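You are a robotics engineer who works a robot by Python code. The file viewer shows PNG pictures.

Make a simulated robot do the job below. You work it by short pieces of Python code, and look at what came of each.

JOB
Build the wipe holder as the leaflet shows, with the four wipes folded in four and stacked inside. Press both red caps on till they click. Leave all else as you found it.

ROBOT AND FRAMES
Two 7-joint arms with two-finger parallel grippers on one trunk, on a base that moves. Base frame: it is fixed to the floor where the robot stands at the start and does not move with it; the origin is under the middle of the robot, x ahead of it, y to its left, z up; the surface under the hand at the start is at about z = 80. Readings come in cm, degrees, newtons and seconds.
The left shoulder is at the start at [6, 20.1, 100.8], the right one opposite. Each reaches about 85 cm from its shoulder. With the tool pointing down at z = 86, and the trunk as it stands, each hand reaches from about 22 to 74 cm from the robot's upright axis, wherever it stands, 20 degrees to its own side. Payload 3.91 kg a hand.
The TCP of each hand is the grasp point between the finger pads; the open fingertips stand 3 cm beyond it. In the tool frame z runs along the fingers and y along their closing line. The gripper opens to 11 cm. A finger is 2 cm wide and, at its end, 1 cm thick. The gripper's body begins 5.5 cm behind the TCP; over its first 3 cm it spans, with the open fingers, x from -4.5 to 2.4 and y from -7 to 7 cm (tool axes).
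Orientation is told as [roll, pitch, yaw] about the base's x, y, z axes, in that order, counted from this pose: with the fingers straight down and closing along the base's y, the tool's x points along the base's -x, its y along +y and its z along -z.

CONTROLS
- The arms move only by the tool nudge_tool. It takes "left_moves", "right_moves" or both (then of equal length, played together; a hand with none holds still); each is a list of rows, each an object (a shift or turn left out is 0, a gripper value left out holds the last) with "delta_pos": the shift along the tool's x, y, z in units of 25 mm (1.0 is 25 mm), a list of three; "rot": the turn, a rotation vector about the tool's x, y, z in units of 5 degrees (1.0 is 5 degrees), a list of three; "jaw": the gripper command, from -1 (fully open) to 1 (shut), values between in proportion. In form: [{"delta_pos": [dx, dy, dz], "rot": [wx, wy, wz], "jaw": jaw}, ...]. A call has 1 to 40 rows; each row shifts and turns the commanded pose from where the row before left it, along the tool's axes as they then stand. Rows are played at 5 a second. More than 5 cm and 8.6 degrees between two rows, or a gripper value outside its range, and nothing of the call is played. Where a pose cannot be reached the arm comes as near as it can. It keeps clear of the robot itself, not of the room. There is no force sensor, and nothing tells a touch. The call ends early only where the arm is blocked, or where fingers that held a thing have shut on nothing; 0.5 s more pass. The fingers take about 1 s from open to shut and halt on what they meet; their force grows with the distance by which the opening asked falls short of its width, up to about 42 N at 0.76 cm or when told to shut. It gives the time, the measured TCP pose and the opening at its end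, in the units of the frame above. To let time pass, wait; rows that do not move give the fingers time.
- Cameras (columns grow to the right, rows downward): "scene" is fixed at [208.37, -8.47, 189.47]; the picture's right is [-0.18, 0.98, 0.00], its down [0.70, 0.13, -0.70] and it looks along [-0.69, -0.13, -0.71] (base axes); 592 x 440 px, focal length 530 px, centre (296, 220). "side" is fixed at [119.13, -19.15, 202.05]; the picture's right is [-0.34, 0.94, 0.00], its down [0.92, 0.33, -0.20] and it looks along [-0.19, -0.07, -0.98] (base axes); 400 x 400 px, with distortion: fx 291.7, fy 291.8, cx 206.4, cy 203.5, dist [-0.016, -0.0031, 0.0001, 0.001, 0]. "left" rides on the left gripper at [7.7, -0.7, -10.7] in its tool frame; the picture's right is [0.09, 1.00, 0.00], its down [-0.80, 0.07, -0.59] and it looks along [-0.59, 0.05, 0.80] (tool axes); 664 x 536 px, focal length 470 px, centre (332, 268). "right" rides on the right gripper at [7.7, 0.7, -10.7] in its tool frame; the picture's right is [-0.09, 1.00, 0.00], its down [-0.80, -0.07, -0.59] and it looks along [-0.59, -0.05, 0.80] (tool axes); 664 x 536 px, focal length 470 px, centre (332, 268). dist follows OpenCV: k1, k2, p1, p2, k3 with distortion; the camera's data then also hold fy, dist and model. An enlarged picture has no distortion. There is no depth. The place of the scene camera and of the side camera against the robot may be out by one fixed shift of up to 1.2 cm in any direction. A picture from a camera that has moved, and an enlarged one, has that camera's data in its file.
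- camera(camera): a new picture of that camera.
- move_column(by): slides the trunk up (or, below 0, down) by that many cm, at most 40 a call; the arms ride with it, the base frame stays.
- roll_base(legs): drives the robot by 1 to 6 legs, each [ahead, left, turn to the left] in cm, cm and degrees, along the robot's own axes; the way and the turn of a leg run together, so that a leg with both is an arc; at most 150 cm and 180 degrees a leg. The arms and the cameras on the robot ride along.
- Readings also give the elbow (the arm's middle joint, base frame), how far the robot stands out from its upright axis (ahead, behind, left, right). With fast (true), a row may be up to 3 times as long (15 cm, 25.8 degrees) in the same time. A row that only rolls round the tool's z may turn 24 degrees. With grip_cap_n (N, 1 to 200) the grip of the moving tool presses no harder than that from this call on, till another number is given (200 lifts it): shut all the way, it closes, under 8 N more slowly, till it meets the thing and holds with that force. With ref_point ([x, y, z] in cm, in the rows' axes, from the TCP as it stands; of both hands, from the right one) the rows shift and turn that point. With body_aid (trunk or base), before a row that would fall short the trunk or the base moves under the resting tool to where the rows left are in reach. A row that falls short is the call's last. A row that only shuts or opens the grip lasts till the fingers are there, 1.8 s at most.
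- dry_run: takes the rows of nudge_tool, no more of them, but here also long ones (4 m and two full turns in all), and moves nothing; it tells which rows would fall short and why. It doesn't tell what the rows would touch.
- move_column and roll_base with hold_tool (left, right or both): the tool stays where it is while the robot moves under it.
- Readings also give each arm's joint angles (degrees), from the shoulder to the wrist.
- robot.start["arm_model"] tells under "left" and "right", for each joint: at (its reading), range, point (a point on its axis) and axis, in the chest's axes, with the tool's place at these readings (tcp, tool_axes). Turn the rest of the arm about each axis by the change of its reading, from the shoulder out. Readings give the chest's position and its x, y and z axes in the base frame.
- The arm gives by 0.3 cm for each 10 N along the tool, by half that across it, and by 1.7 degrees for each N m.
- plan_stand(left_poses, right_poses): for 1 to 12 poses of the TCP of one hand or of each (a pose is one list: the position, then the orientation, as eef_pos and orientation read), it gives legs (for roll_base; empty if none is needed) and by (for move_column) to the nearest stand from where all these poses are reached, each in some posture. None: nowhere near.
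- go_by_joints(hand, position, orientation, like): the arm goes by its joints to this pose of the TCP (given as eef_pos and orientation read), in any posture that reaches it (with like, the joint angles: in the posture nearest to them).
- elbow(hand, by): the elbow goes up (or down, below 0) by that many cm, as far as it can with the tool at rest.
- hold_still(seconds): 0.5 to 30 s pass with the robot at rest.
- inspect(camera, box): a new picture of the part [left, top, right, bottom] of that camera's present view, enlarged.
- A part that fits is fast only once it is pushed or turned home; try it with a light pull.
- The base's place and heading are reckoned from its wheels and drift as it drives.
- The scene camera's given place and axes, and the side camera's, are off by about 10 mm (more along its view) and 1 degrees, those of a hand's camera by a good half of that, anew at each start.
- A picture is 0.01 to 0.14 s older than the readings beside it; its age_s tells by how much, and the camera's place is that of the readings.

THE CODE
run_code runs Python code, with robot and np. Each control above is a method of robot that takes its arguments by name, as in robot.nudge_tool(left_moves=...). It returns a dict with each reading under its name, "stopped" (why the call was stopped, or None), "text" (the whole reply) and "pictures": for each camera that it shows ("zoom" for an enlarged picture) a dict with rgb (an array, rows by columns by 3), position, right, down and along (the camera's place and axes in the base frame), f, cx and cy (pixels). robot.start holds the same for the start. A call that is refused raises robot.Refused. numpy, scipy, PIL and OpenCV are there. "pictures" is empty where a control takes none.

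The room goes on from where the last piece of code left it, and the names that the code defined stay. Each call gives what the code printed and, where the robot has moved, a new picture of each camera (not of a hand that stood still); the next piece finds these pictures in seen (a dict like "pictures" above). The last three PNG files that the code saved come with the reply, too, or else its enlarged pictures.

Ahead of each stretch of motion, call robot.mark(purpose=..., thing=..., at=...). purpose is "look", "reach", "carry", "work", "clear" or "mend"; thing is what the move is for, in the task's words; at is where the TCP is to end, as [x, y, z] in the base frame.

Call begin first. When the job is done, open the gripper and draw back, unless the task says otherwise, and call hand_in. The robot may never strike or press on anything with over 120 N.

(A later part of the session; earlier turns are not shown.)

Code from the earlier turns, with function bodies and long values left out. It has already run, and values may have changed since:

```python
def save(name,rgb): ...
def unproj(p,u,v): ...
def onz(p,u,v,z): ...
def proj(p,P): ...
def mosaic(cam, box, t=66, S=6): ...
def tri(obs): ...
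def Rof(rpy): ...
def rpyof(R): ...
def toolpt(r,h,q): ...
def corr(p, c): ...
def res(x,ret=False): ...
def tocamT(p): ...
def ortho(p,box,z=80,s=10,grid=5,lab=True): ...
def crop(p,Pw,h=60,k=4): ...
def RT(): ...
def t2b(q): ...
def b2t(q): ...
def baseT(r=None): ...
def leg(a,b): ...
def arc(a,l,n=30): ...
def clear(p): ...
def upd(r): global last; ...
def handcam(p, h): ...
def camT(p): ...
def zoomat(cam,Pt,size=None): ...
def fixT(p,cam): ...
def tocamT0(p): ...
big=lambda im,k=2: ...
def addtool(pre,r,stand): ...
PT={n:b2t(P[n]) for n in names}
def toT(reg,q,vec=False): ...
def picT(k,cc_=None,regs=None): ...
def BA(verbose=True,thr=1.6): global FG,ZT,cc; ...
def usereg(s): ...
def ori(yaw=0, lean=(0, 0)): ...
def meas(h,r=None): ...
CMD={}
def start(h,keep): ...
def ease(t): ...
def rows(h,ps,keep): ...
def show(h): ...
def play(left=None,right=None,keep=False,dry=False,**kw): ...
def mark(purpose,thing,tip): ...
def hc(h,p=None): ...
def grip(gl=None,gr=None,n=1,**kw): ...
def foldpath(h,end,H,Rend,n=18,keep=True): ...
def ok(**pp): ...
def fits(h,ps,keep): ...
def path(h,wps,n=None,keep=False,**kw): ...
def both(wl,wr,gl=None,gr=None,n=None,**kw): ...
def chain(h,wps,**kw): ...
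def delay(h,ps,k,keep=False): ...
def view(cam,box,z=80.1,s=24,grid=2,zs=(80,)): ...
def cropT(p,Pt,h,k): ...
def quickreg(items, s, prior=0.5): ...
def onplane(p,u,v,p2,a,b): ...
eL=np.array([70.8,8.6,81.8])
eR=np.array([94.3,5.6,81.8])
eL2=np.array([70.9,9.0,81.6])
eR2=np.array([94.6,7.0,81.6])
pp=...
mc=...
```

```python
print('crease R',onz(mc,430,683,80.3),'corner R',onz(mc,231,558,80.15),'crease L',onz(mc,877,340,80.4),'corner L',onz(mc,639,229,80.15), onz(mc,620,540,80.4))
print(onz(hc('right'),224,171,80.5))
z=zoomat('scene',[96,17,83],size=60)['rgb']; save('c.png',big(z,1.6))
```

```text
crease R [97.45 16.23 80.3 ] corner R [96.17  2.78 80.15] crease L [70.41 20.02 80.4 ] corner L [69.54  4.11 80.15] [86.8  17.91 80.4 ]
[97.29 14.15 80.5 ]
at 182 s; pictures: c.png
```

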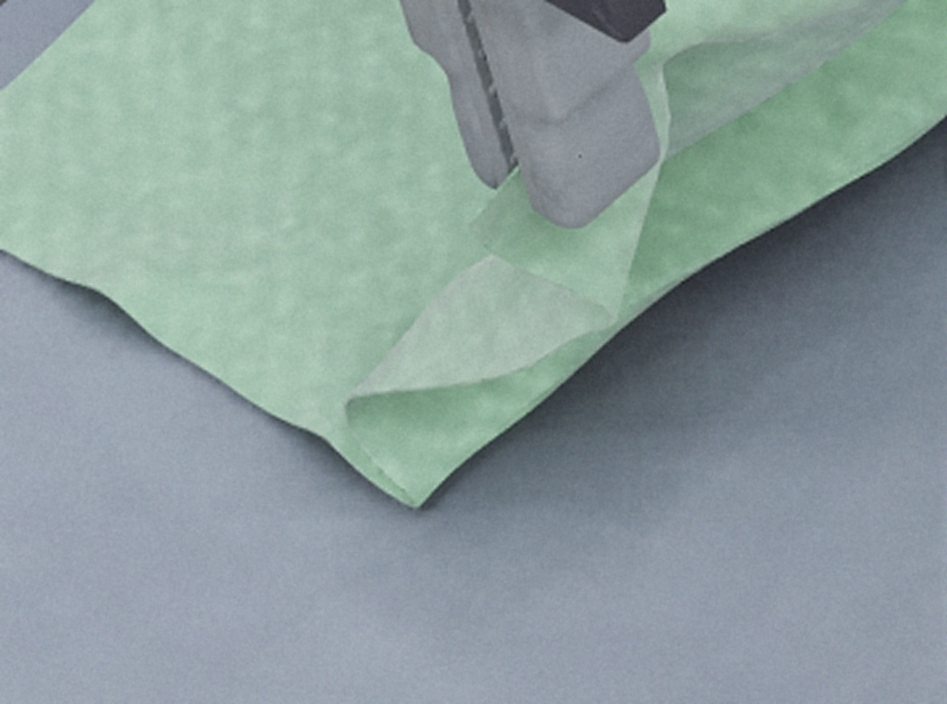

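```python
mark('work','green wipe',[94.4,4.9,82])
eL=np.array([70.85,8.6,81.7]); eR=np.array([94.4,4.9,81.7])
pp=both([([71.4,15.5,88.3],ori(-92,(0,-8))),([71.1,11,85.6],ori(-92,(0,-20))),(eL,ori(-93,(0,-28)))],
        [([95.2,14.0,89.3],ori(-92,(0,-8))),([94.7,8.0,86.3],ori(-92,(0,-22))),(eR,ori(-93,(0,-32)))],n=14)
if ok(**pp):
    r=play(**pp)
    mc,_=view('scene',[66,0,102,24],zs=(86,)); save('b.png',big(mc['rgb'],1.0))
    msd,im=view('side',[64,-2,104,24],zs=(84,)); save('a.png',im)
```

```text
left tip [70.9  8.5 81.7] gap 0.22 j [   2   56    9  124 -136   38   39] elb [ 57.  -3. 130.] err [ 0.05 -0.1  -0.  ] rot [-0.17 -0.1   0.18]
right tip [94.39  4.92 81.8 ] gap 0.17 j [-12  60   1 130  36 -45  66] elb [104.  -2. 131.] err [-0.01  0.02  0.1 ] rot [-0.26  0.12 -0.02]
at 185 s; pictures: scene, right, left, side, b.png, a.png
```

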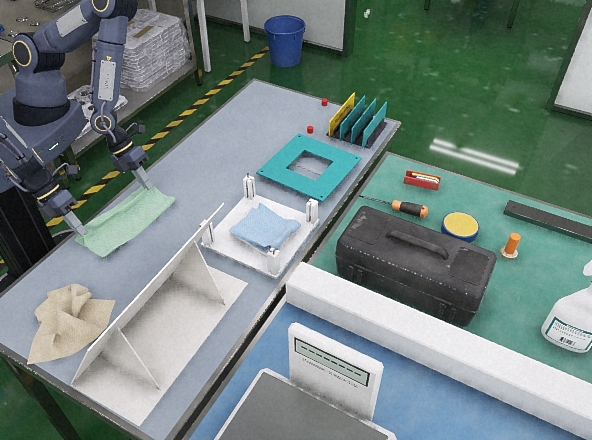

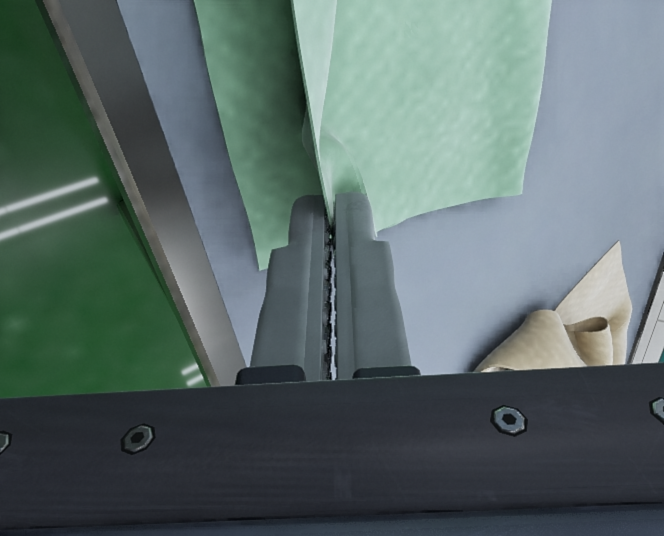

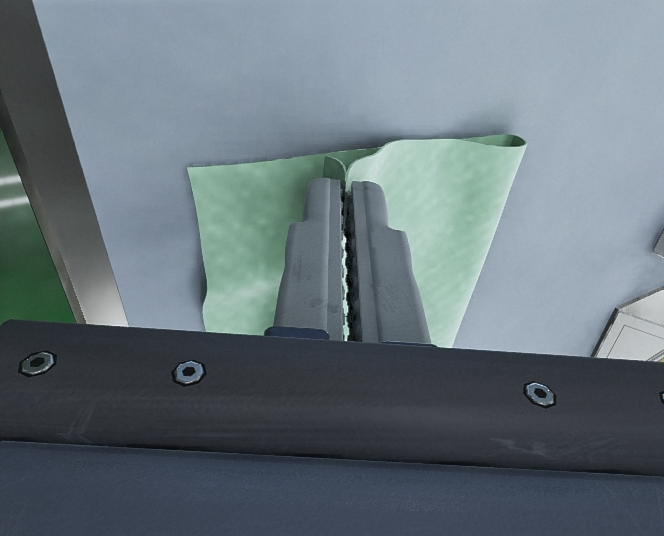

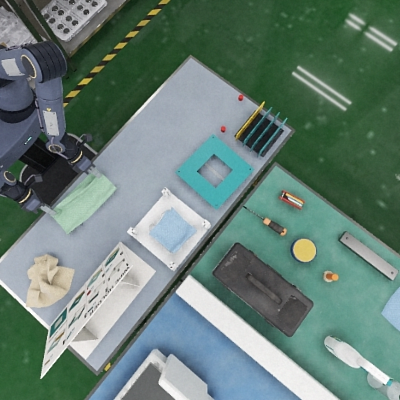

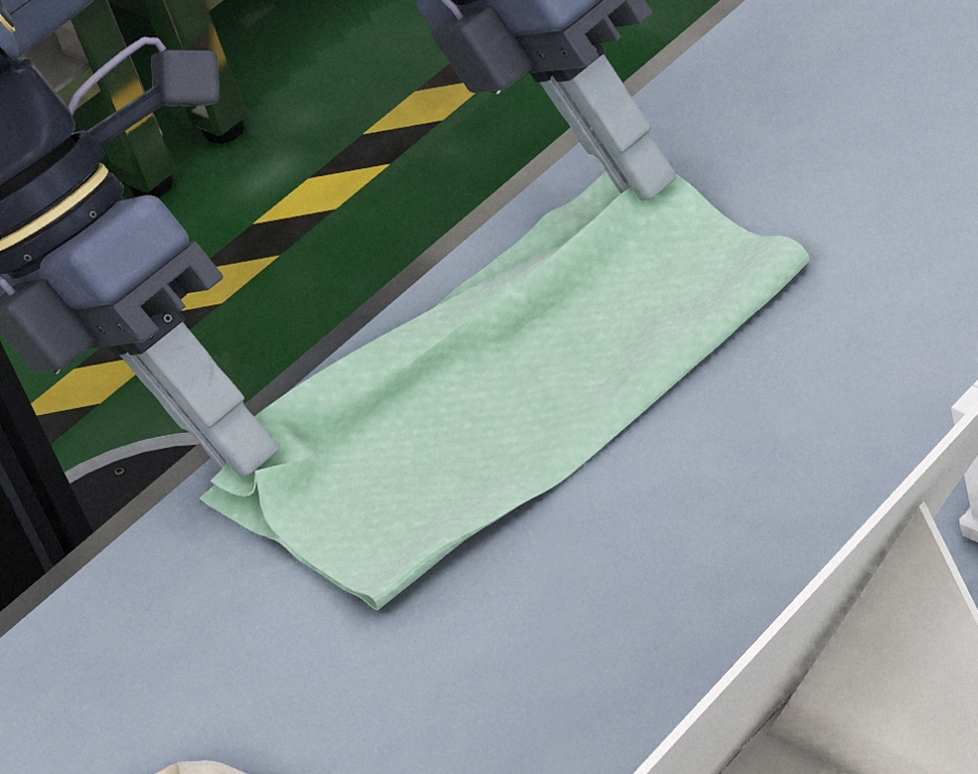

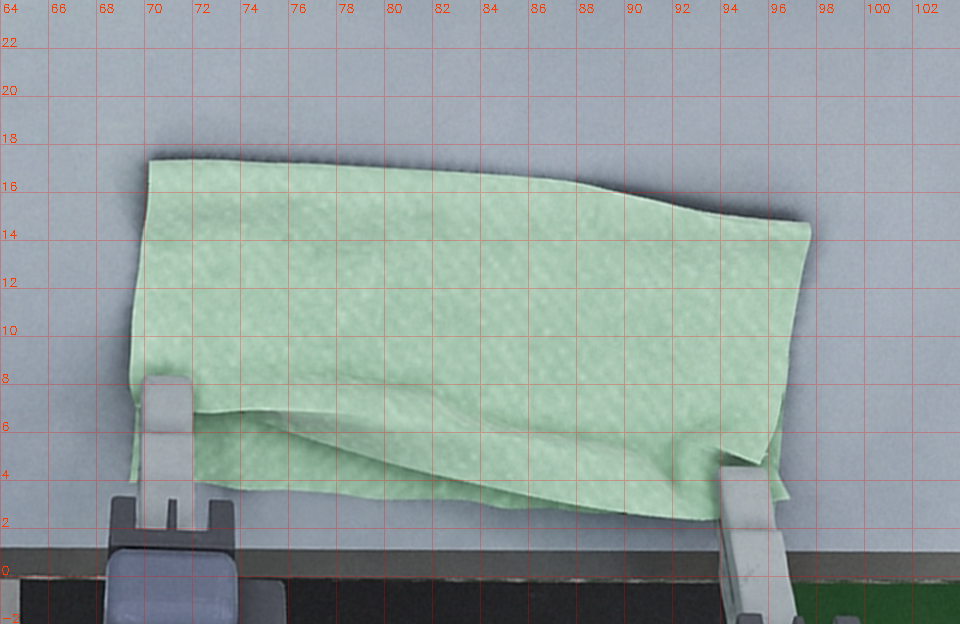

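```python
mark('clear','green wipe',[83.3,10,86])
r=grip(2.6,2.6)
g3=np.array([83.3,10.0,79.8])
pp=both([(eL+[0,-3.2,1.2],ori(-93,(0,-26))),(eL+[2,-4,6],ori(-80,(0,-15))),(g3+[-2,-1,8],ori(-20)),(g3+[0,0,5],ori(-3))],
        [(eR+[0,-3.0,1.5],ori(-93,(0,-28))),(eR+[3,-4,7],ori(-80,(0,-15))),([108,0,96],ori(-10)),([112,0,97],ori(20))],[(0.4,2.6),(0.9,5.6)],[(0.4,2.6),(0.9,2.9)],n=22)
print(len(pp['left']))
if ok(**pp):
    r=play(**pp)
    mc,_=view('scene',[66,0,102,24],zs=(86,)); save('b.png',big(mc['rgb'],1.0))
    msd,im=view('side',[64,-2,104,24],zs=(84,)); save('a.png',im)
```

```text
left tip [70.88  8.61 81.74] gap 2.62 j [   2   56    8  124 -136   38   39] elb [ 57.  -3. 130.] err [0.03 0.01 0.04] rot [-0.17 -0.1   0.18]
right tip [94.42  4.92 81.74] gap 2.57 j [-12  60   1 130  36 -45  66] elb [104.  -2. 131.] err [0.02 0.02 0.04] rot [-0.26  0.12 -0.02]
26
left tip [83.31  9.89 84.74] gap 5.62 j [-18  60   6  92 -38  42  49] elb [ 67.  -3. 132.] err [ 0.01 -0.11 -0.06] rot [-0.39  0.22 -0.47]
right tip [112.03  -0.02  96.99] gap 2.87 j [-42  28 -62 120   8  40 -42] elb [104. -19. 144.] err [ 0.03 -0.02 -0.01] rot [ 0.1  -0.28  0.13]
at 191 s; pictures: scene, right, left, side, b.png, a.png
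```

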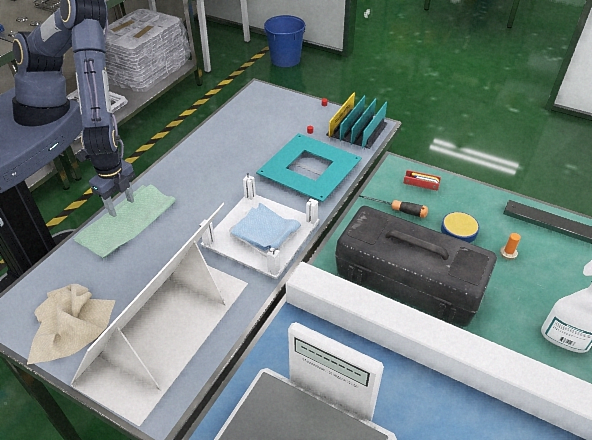

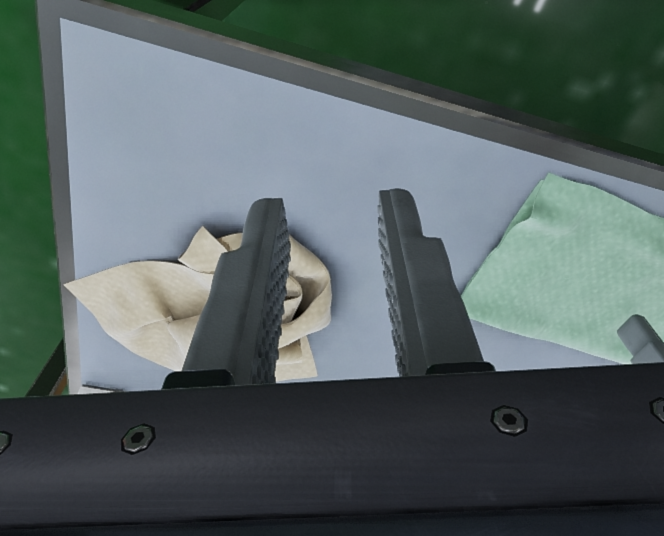

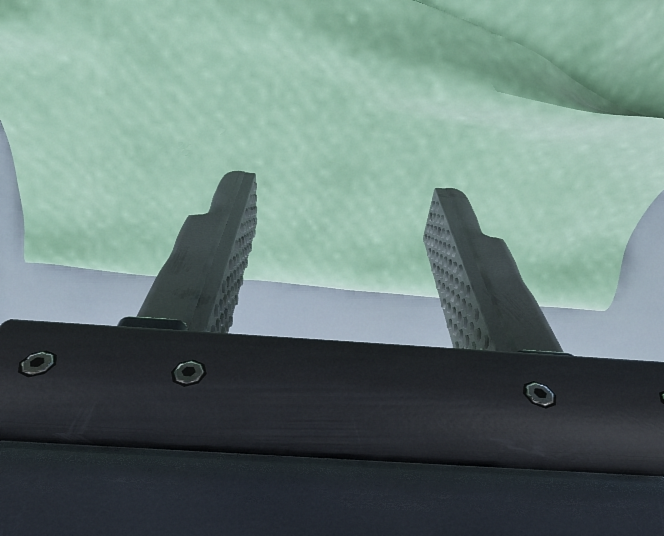

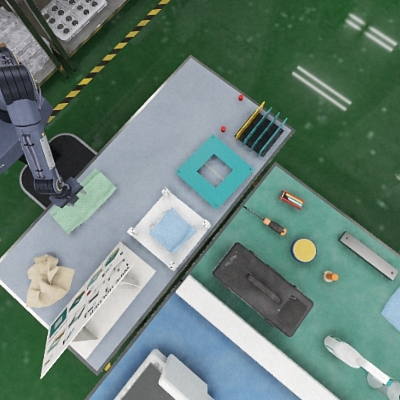

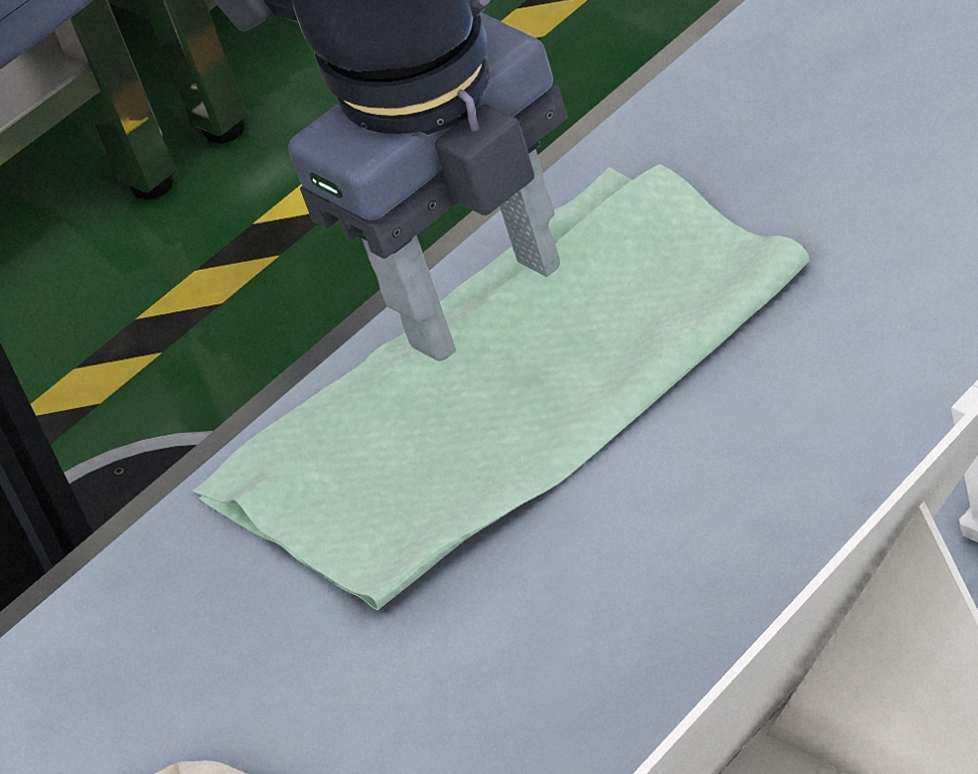

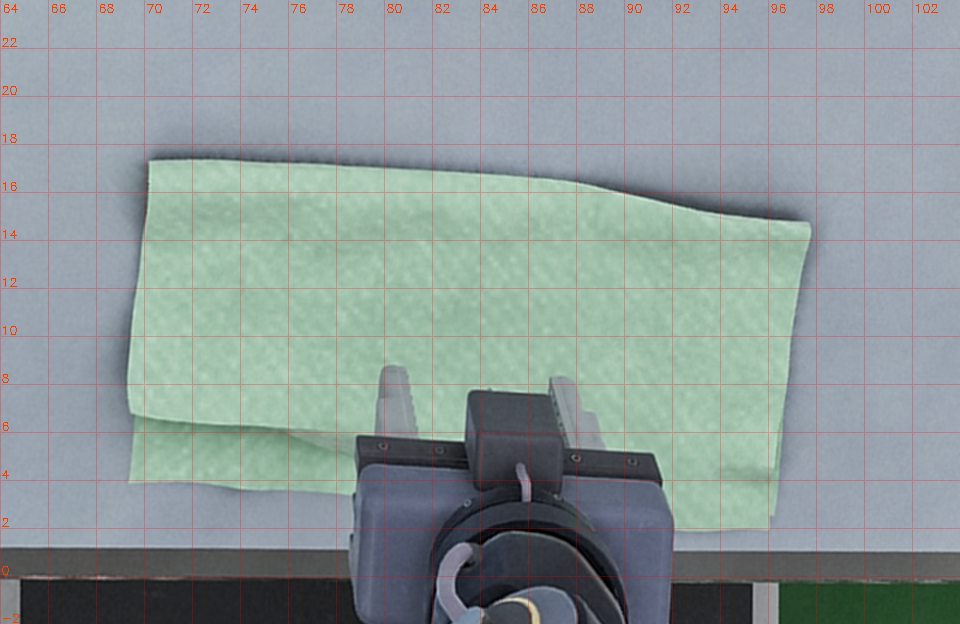

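```python
z=robot.inspect(camera='left',box=[400,0,664,213])['pictures']['zoom']['rgb']; save('a.png',big(z,1.4))
z=zoomat('scene',[71,7,81],size=50)['rgb']; save('c.png',big(z,1.6))
print(onz(hc('left'),497,92,80.8),onz(hc('left'),610,110,80.4),onz(hc('left'),412,0,80.4))
```

```text
[77.85  7.19 80.8 ] [73.25  7.84 80.4 ] [81.27  4.38 80.4 ]
at 191 s; pictures: a.png, c.png
```

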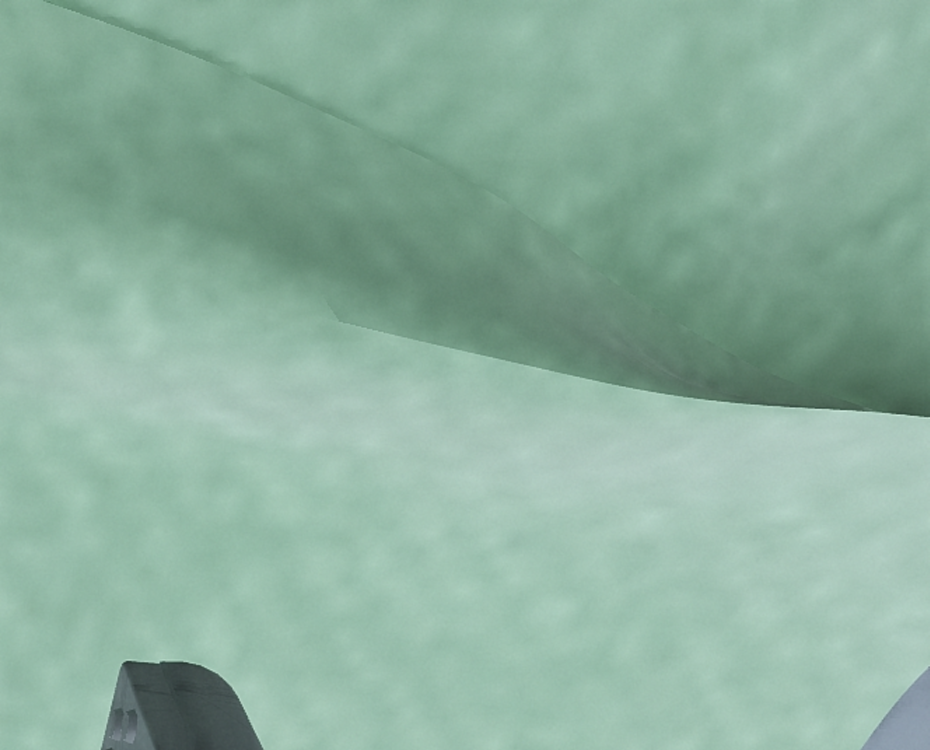

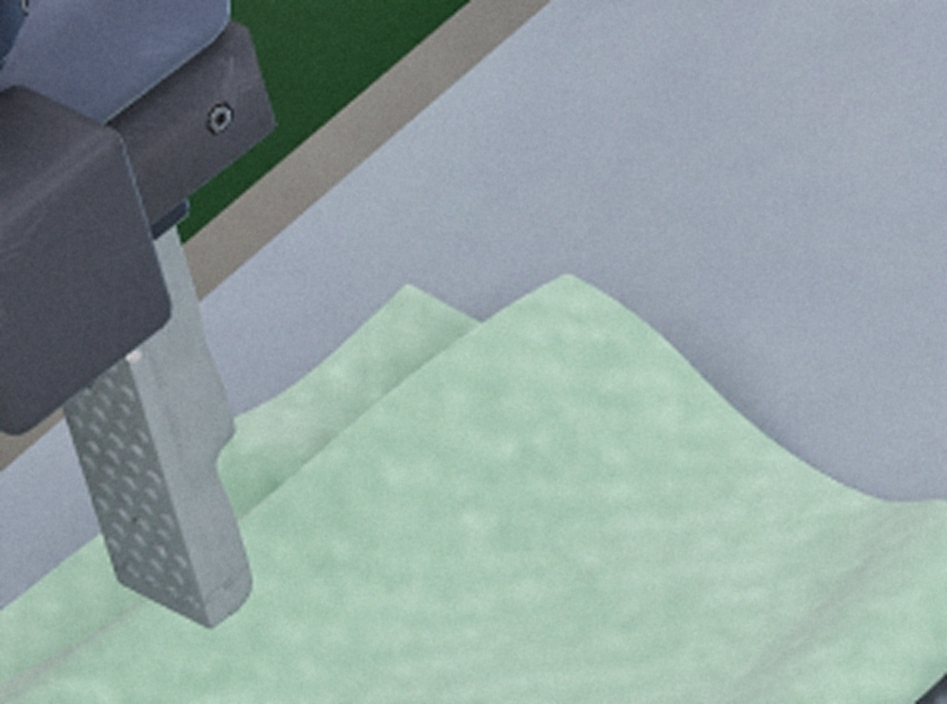

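```python
mark('reach','green wipe',g3)
g3=np.array([83.4,9.9,79.82])
r=play(left=path('left',[(g3,ori(-4))],n=6))
r=grip(gl=0)
msd,im=view('side',[64,-2,104,24],zs=(84,)); save('a.png',im)
mc,_=view('scene',[66,0,102,24],zs=(86,)); save('b.png',big(mc['rgb'],1.0))
```

```text
left tip [83.4   9.98 80.14] gap 5.62 j [-17  66   4  90 -41  37  52] elb [ 68.  -1. 129.] err [0.   0.08 0.32] rot [ 0.3  -0.02  0.53]
left tip [83.42 10.01 80.14] gap 0.35 j [-17  67   4  90 -41  37  51] elb [ 68.  -1. 129.] err [0.02 0.11 0.32] rot [0.41 0.07 0.33]
at 198 s; pictures: scene, left, side, a.png, b.png
```

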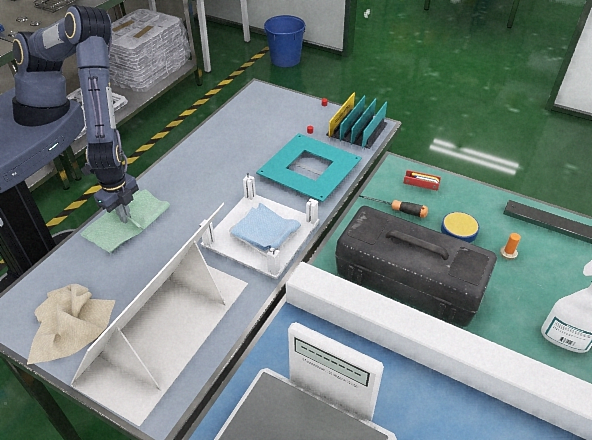

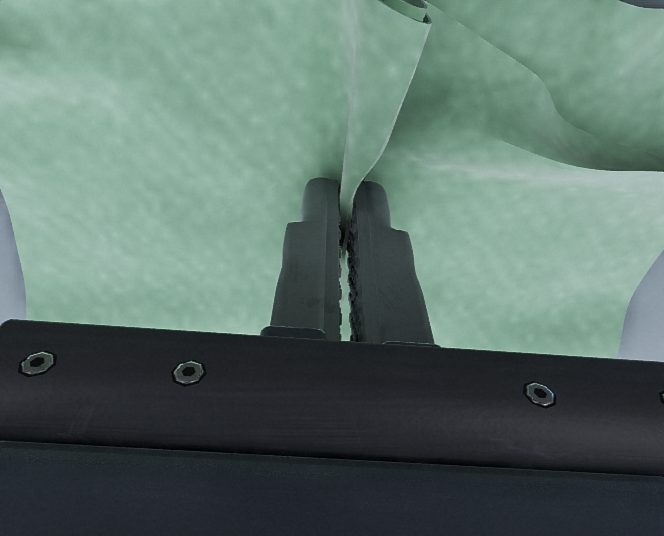

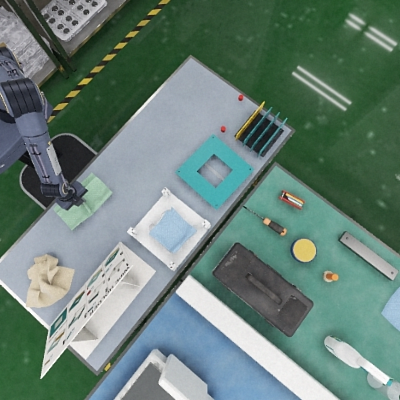

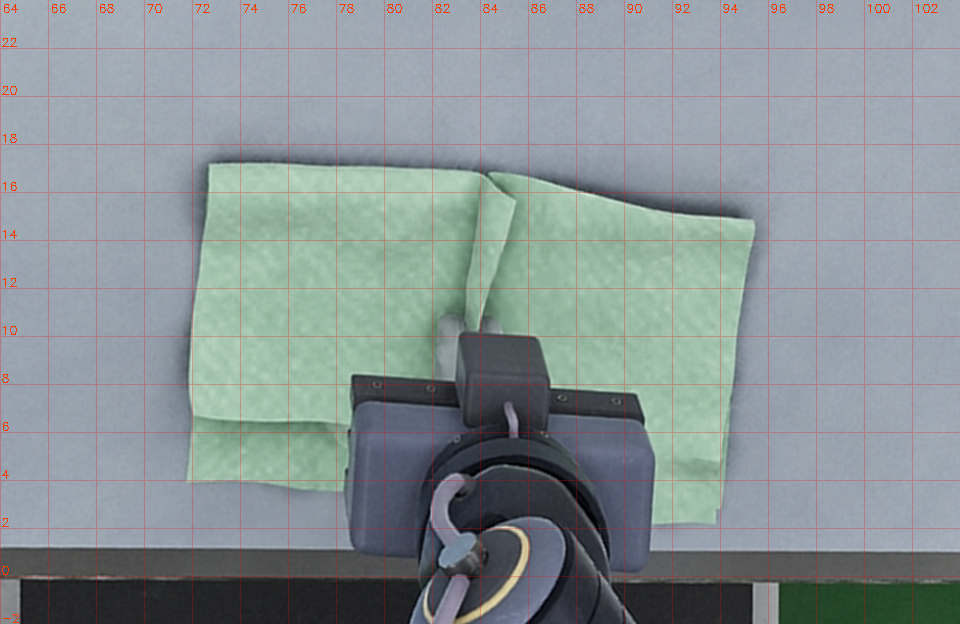

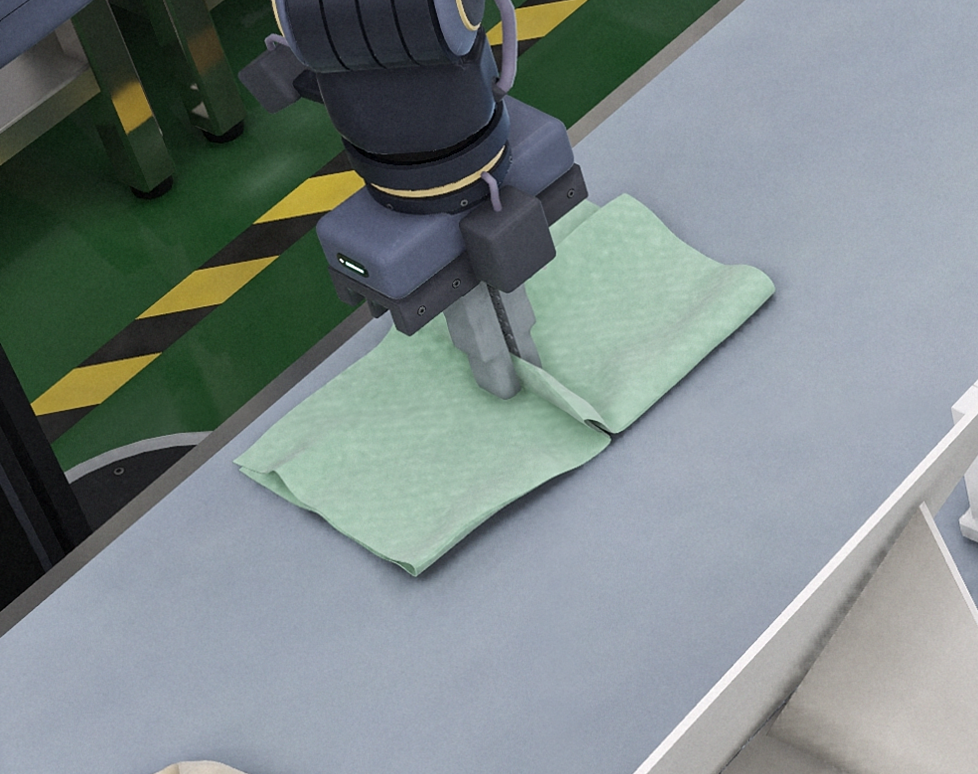

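```python
mark('carry','green wipe',[69.3,41.5,84])
r=play(left=path('left',[([83.4,10,86],None),([82,11,98],ori(-10))],n=11,keep=True),keep=True)
mc,_=view('scene',[72,2,94,20],zs=(102,)); save('b.png',big(mc['rgb'],1.3))
msd,im=view('side',[72,2,94,20],zs=(102,)); save('a.png',big(msd['rgb'],1.3))
```

```text
left tip [82.07 10.95 98.09] gap 0.34 j [-16  45  14  90 -33  59  38] elb [ 62.  -8. 137.] err [ 0.07 -0.05  0.09] rot [ 0.46 -0.28  0.43]
at 201 s; pictures: scene, left, side, b.png, a.png
```

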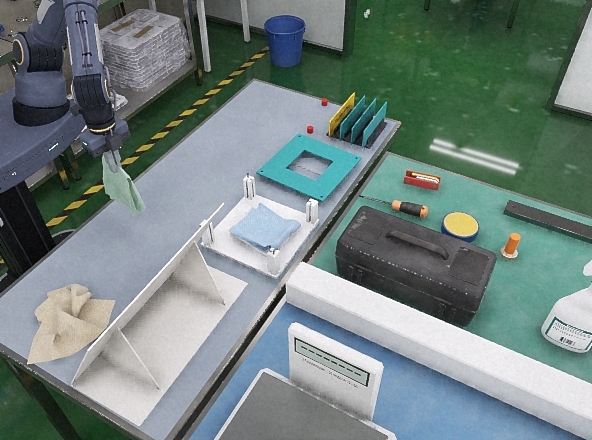

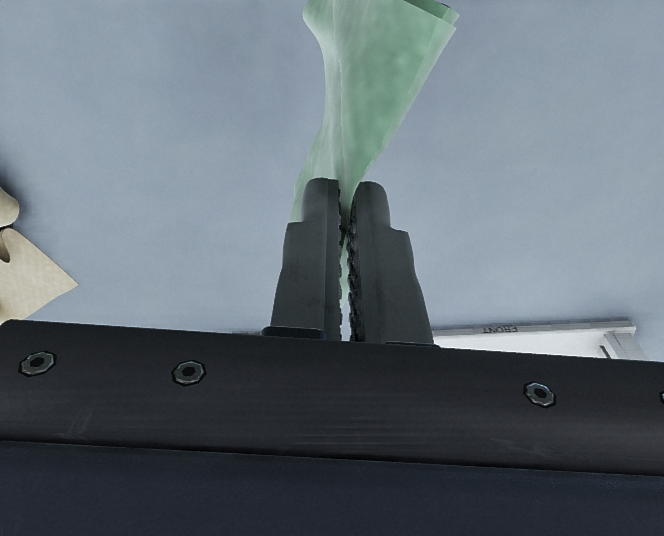

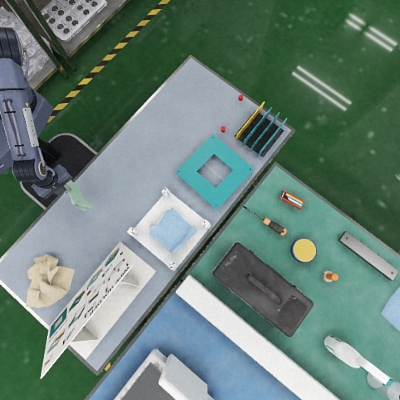

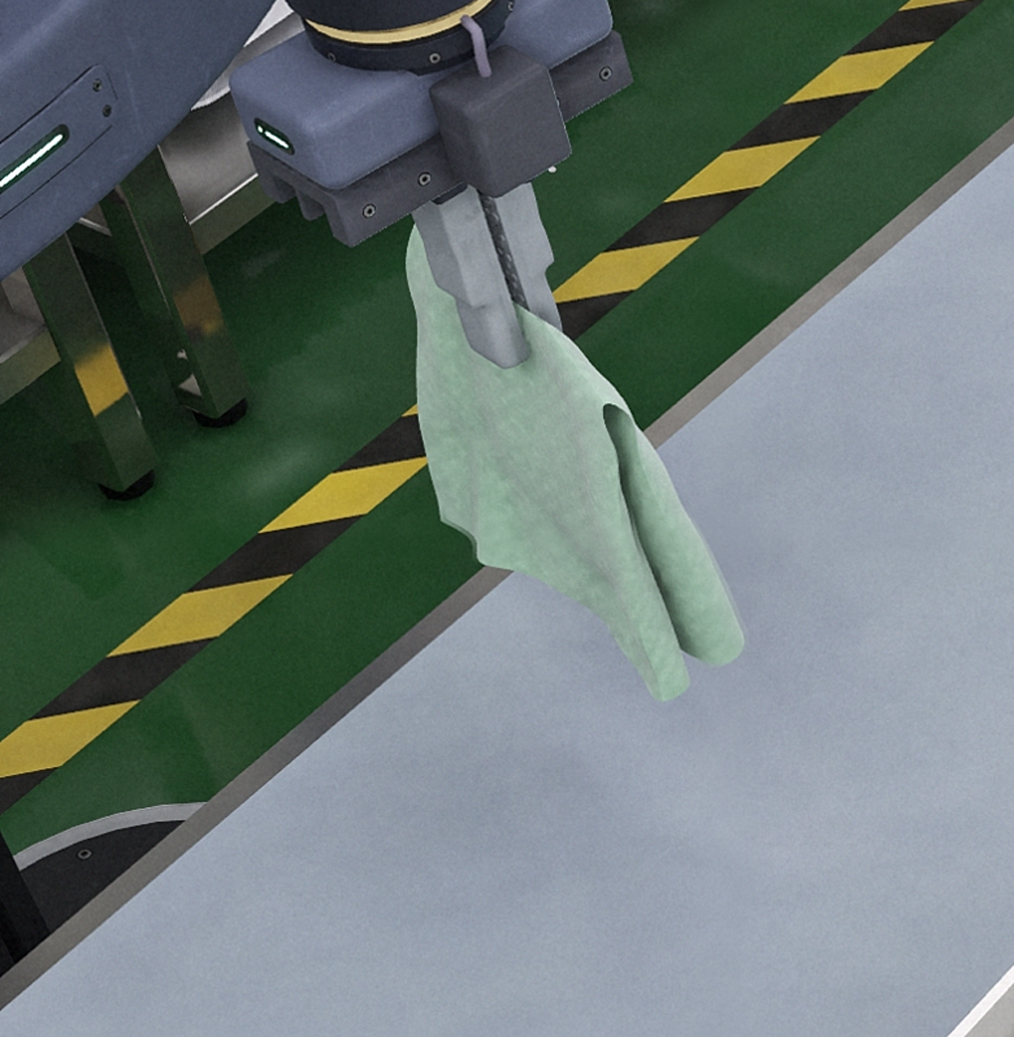

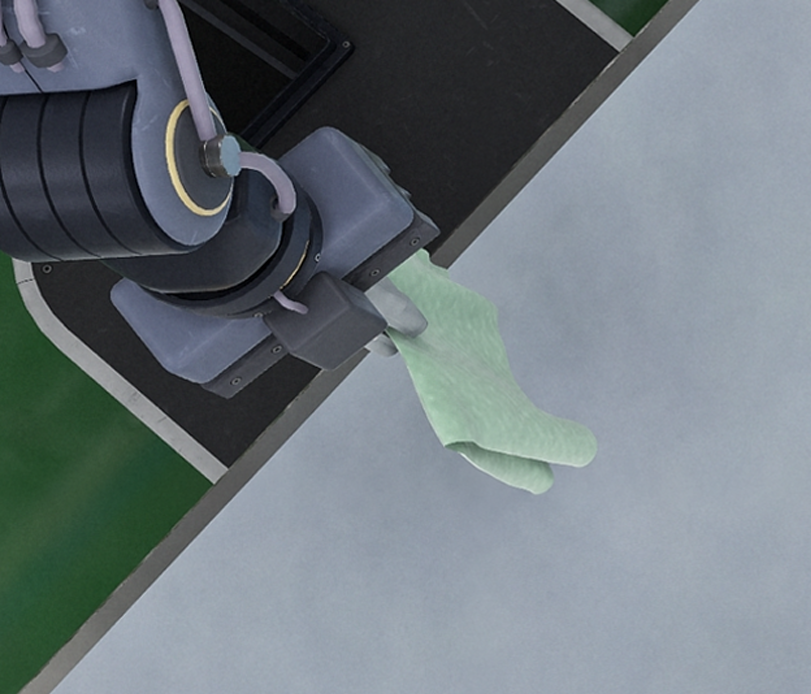

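```python
standD=np.array([89,-14.5,90.0]); sh=np.r_[baseT()[:2]-standD[:2],0]
pp=path('left',[(np.array([75,38,103])+sh,ori(-50)),(np.array([69.3,45,104])+sh,ori(-90))],n=14)
if ok(left=pp):
    r=play(left=pp)
    r=upd(robot.roll_base(legs=[leg(baseT(),standD)])); print(baseT()); CMD.clear(); show('left'); show('right')
    mc,_=view('scene',[56,33,82,60],zs=(106,)); save('b.png',big(mc['rgb'],1.0))
    msd,im=view('side',[54,30,84,62],z=82.5,zs=(81,105)); save('a.png',big(msd['rgb'],1.0))
```

```text
left tip [ 64.34  22.77 103.96] gap 0.34 j [  9  48  29  63 -42  81 -68] elb [ 53.  -6. 133.] err [-0.05  0.06 -0.04] rot [-0.3   0.2  -0.07]
[ 89.15 -14.6   89.93]
left tip [ 69.3   45.28 103.93] gap 0.34 j [  9  48  29  63 -42  81 -68] elb [ 58.  17. 133.]
right tip [116.89  22.41  96.98] gap 2.87 j [-42  28 -62 120   9  40 -42] elb [109.   3. 144.]
at 208 s; pictures: scene, right, left, side, b.png, a.png
```

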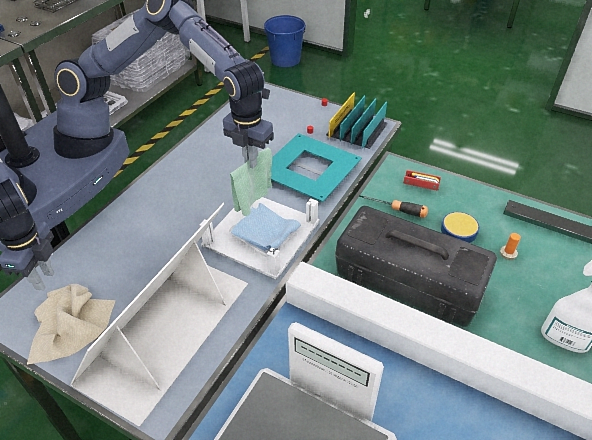

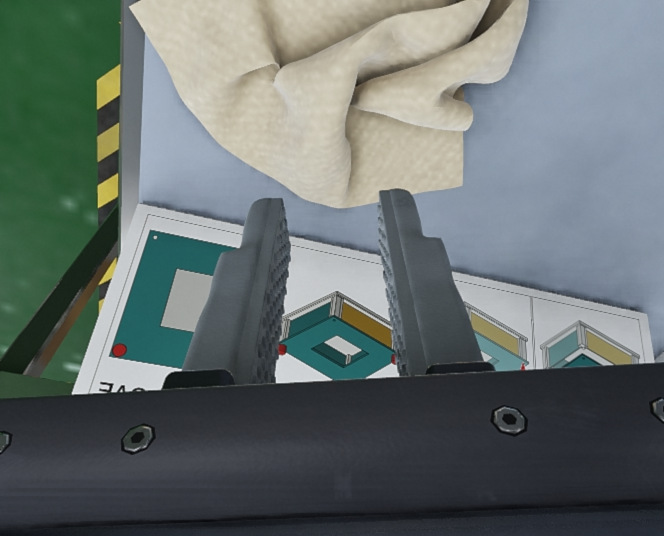

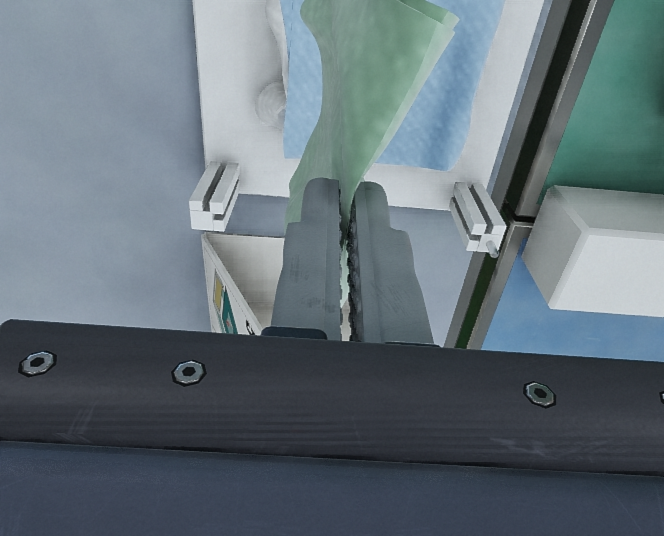

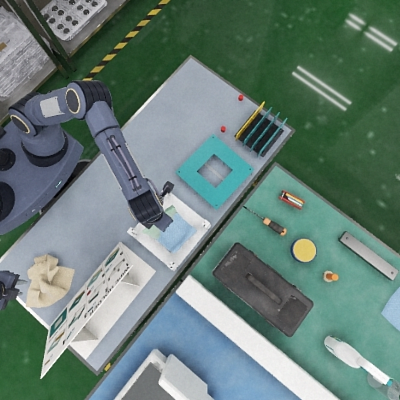

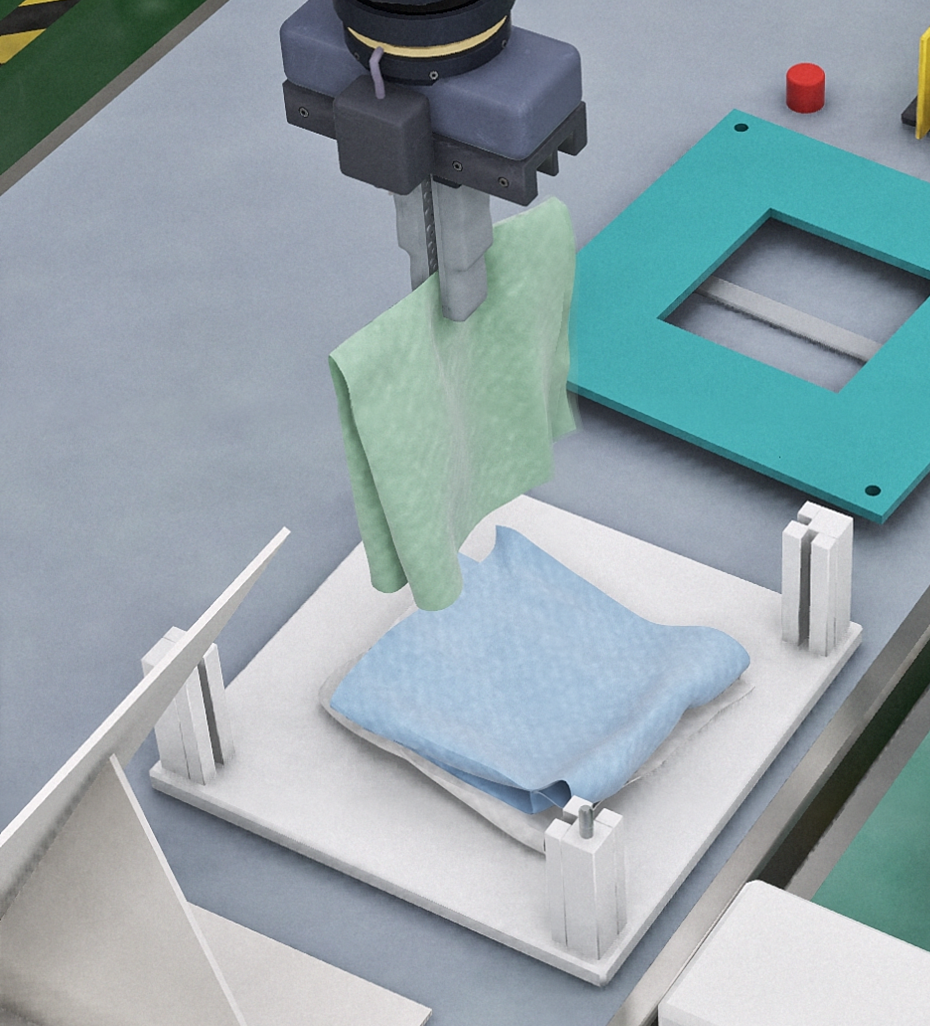

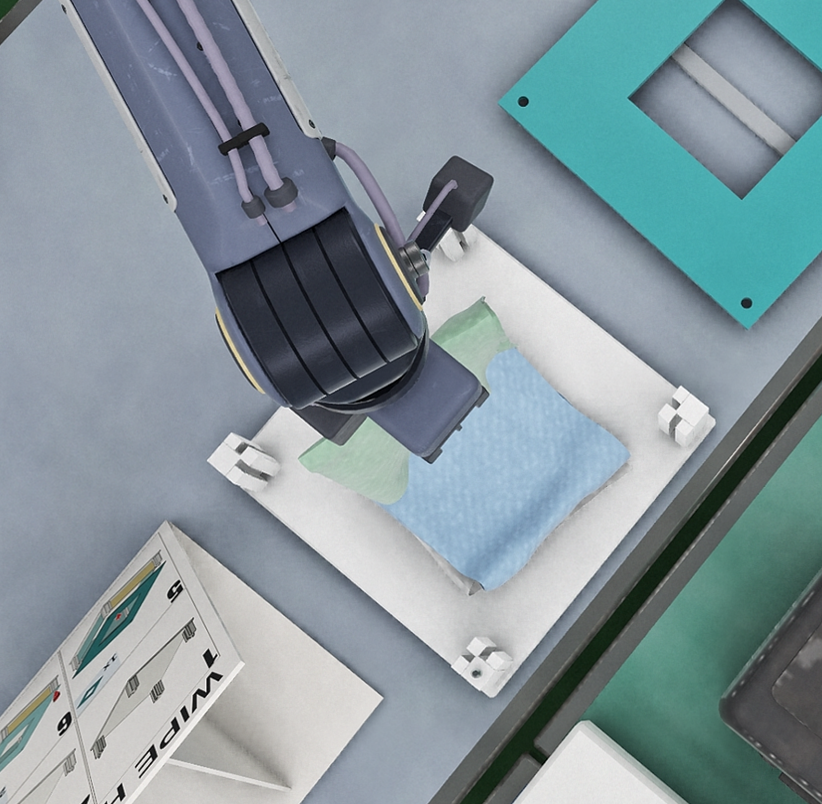

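```python
pl,pr=seen['left'],seen['right']
quickreg([(pl,'left',495,254,PT['pin2']),(pr,'right',463,186,PT['e1']),(pr,'right',129,7,PT['e2'])],3)
pp=path('left',[([69.3,51.5,100],ori(-84)),([69.3,52.2,97],ori(-82,(0,-5))),([69.3,50.8,94.6],ori(-82,(0,-15))),([69.3,46.3,92.3],ori(-82,(0,-15)))],n=14)
if ok(left=pp):
    r=play(left=pp)
    mc,_=view('scene',[56,33,82,60],zs=(94,)); save('b.png',big(mc['rgb'],1.1))
```

```text
resid [ 1.16 -1.95  0.07  0.86 -1.31 -1.25 -0.66] base [ 89.15 -14.6   89.93] -> [ 89.45 -14.8   90.26]
left tip [69.28 46.21 92.3 ] gap 0.34 j [ 12  50  21  83 -54  46 -47] elb [ 57.  17. 131.] err [-0.02 -0.09 -0.  ] rot [-0.28  0.13  0.02]
at 211 s; pictures: scene, left, side, b.png
```

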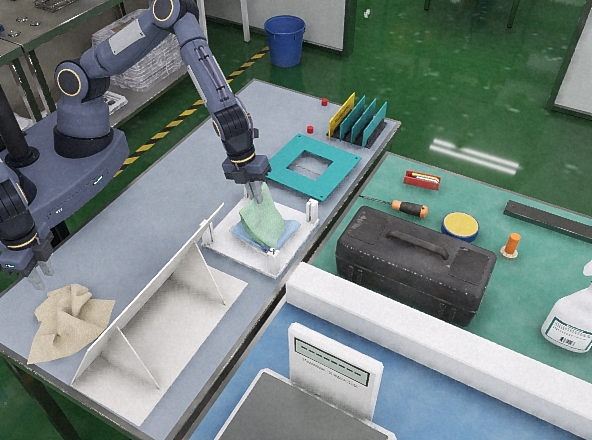

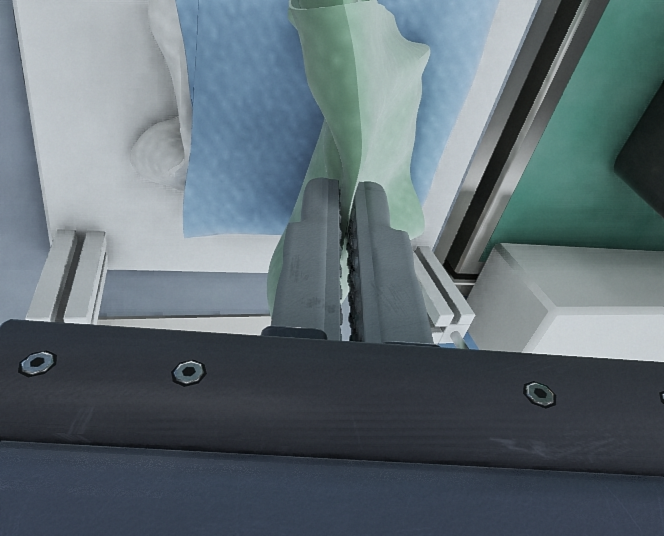

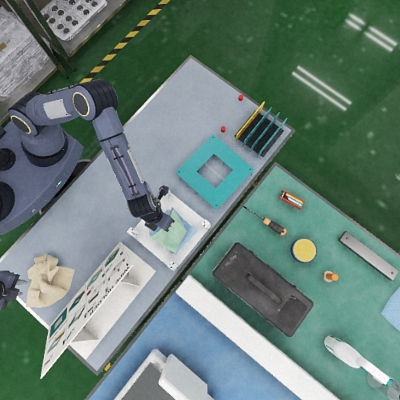

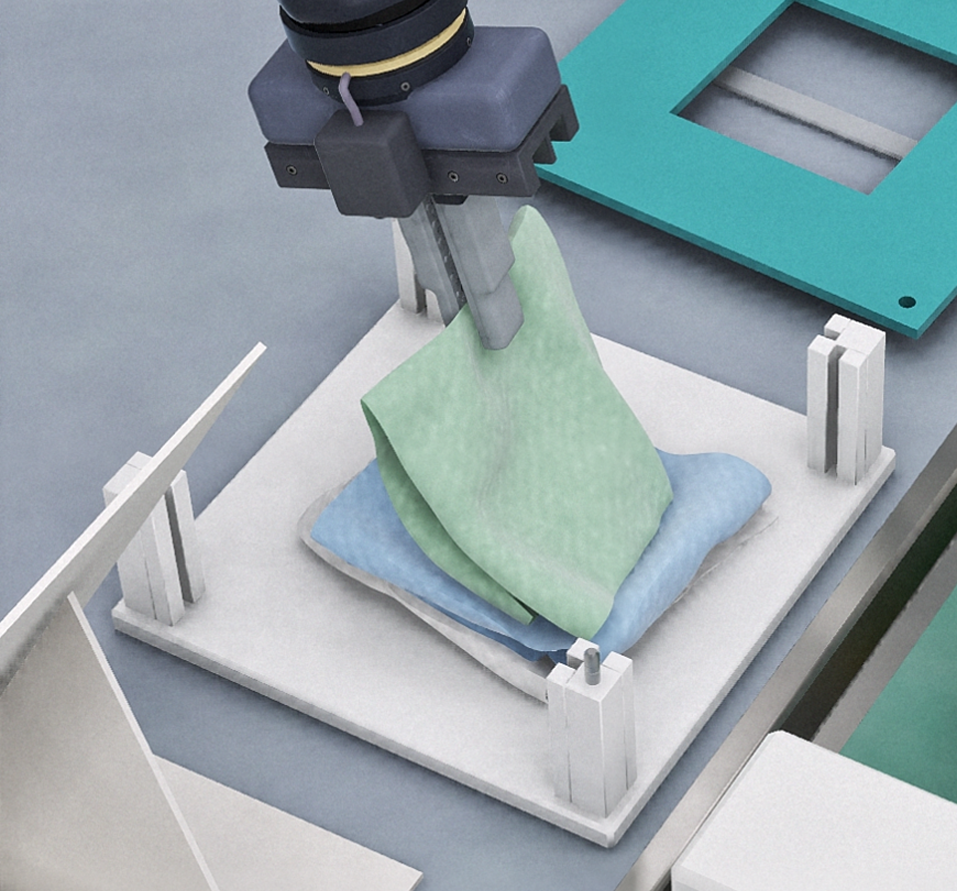

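```python
pp=path('left',[([69.2,43.2,89],ori(-84,(0,-4))),([69.1,41.7,86],ori(-85,(0,2))),([69.1,41.4,83.8],ori(-85,(0,2)))],n=10)
if ok(left=pp):
    r=play(left=pp)
    mc,_=view('scene',[56,33,82,60],zs=(90,)); save('b.png',big(mc['rgb'],1.1))
    msd,im=view('side',[54,30,84,62],z=83,zs=(81,90)); save('a.png',im)
```

```text
left tip [69.14 41.5  83.74] gap 0.34 j [ 14  61  21  77 -49  56 -56] elb [ 57.  20. 126.] err [ 0.04  0.1  -0.06] rot [ 0.4  -0.04 -0.04]
at 214 s; pictures: scene, left, side, b.png, a.png
```

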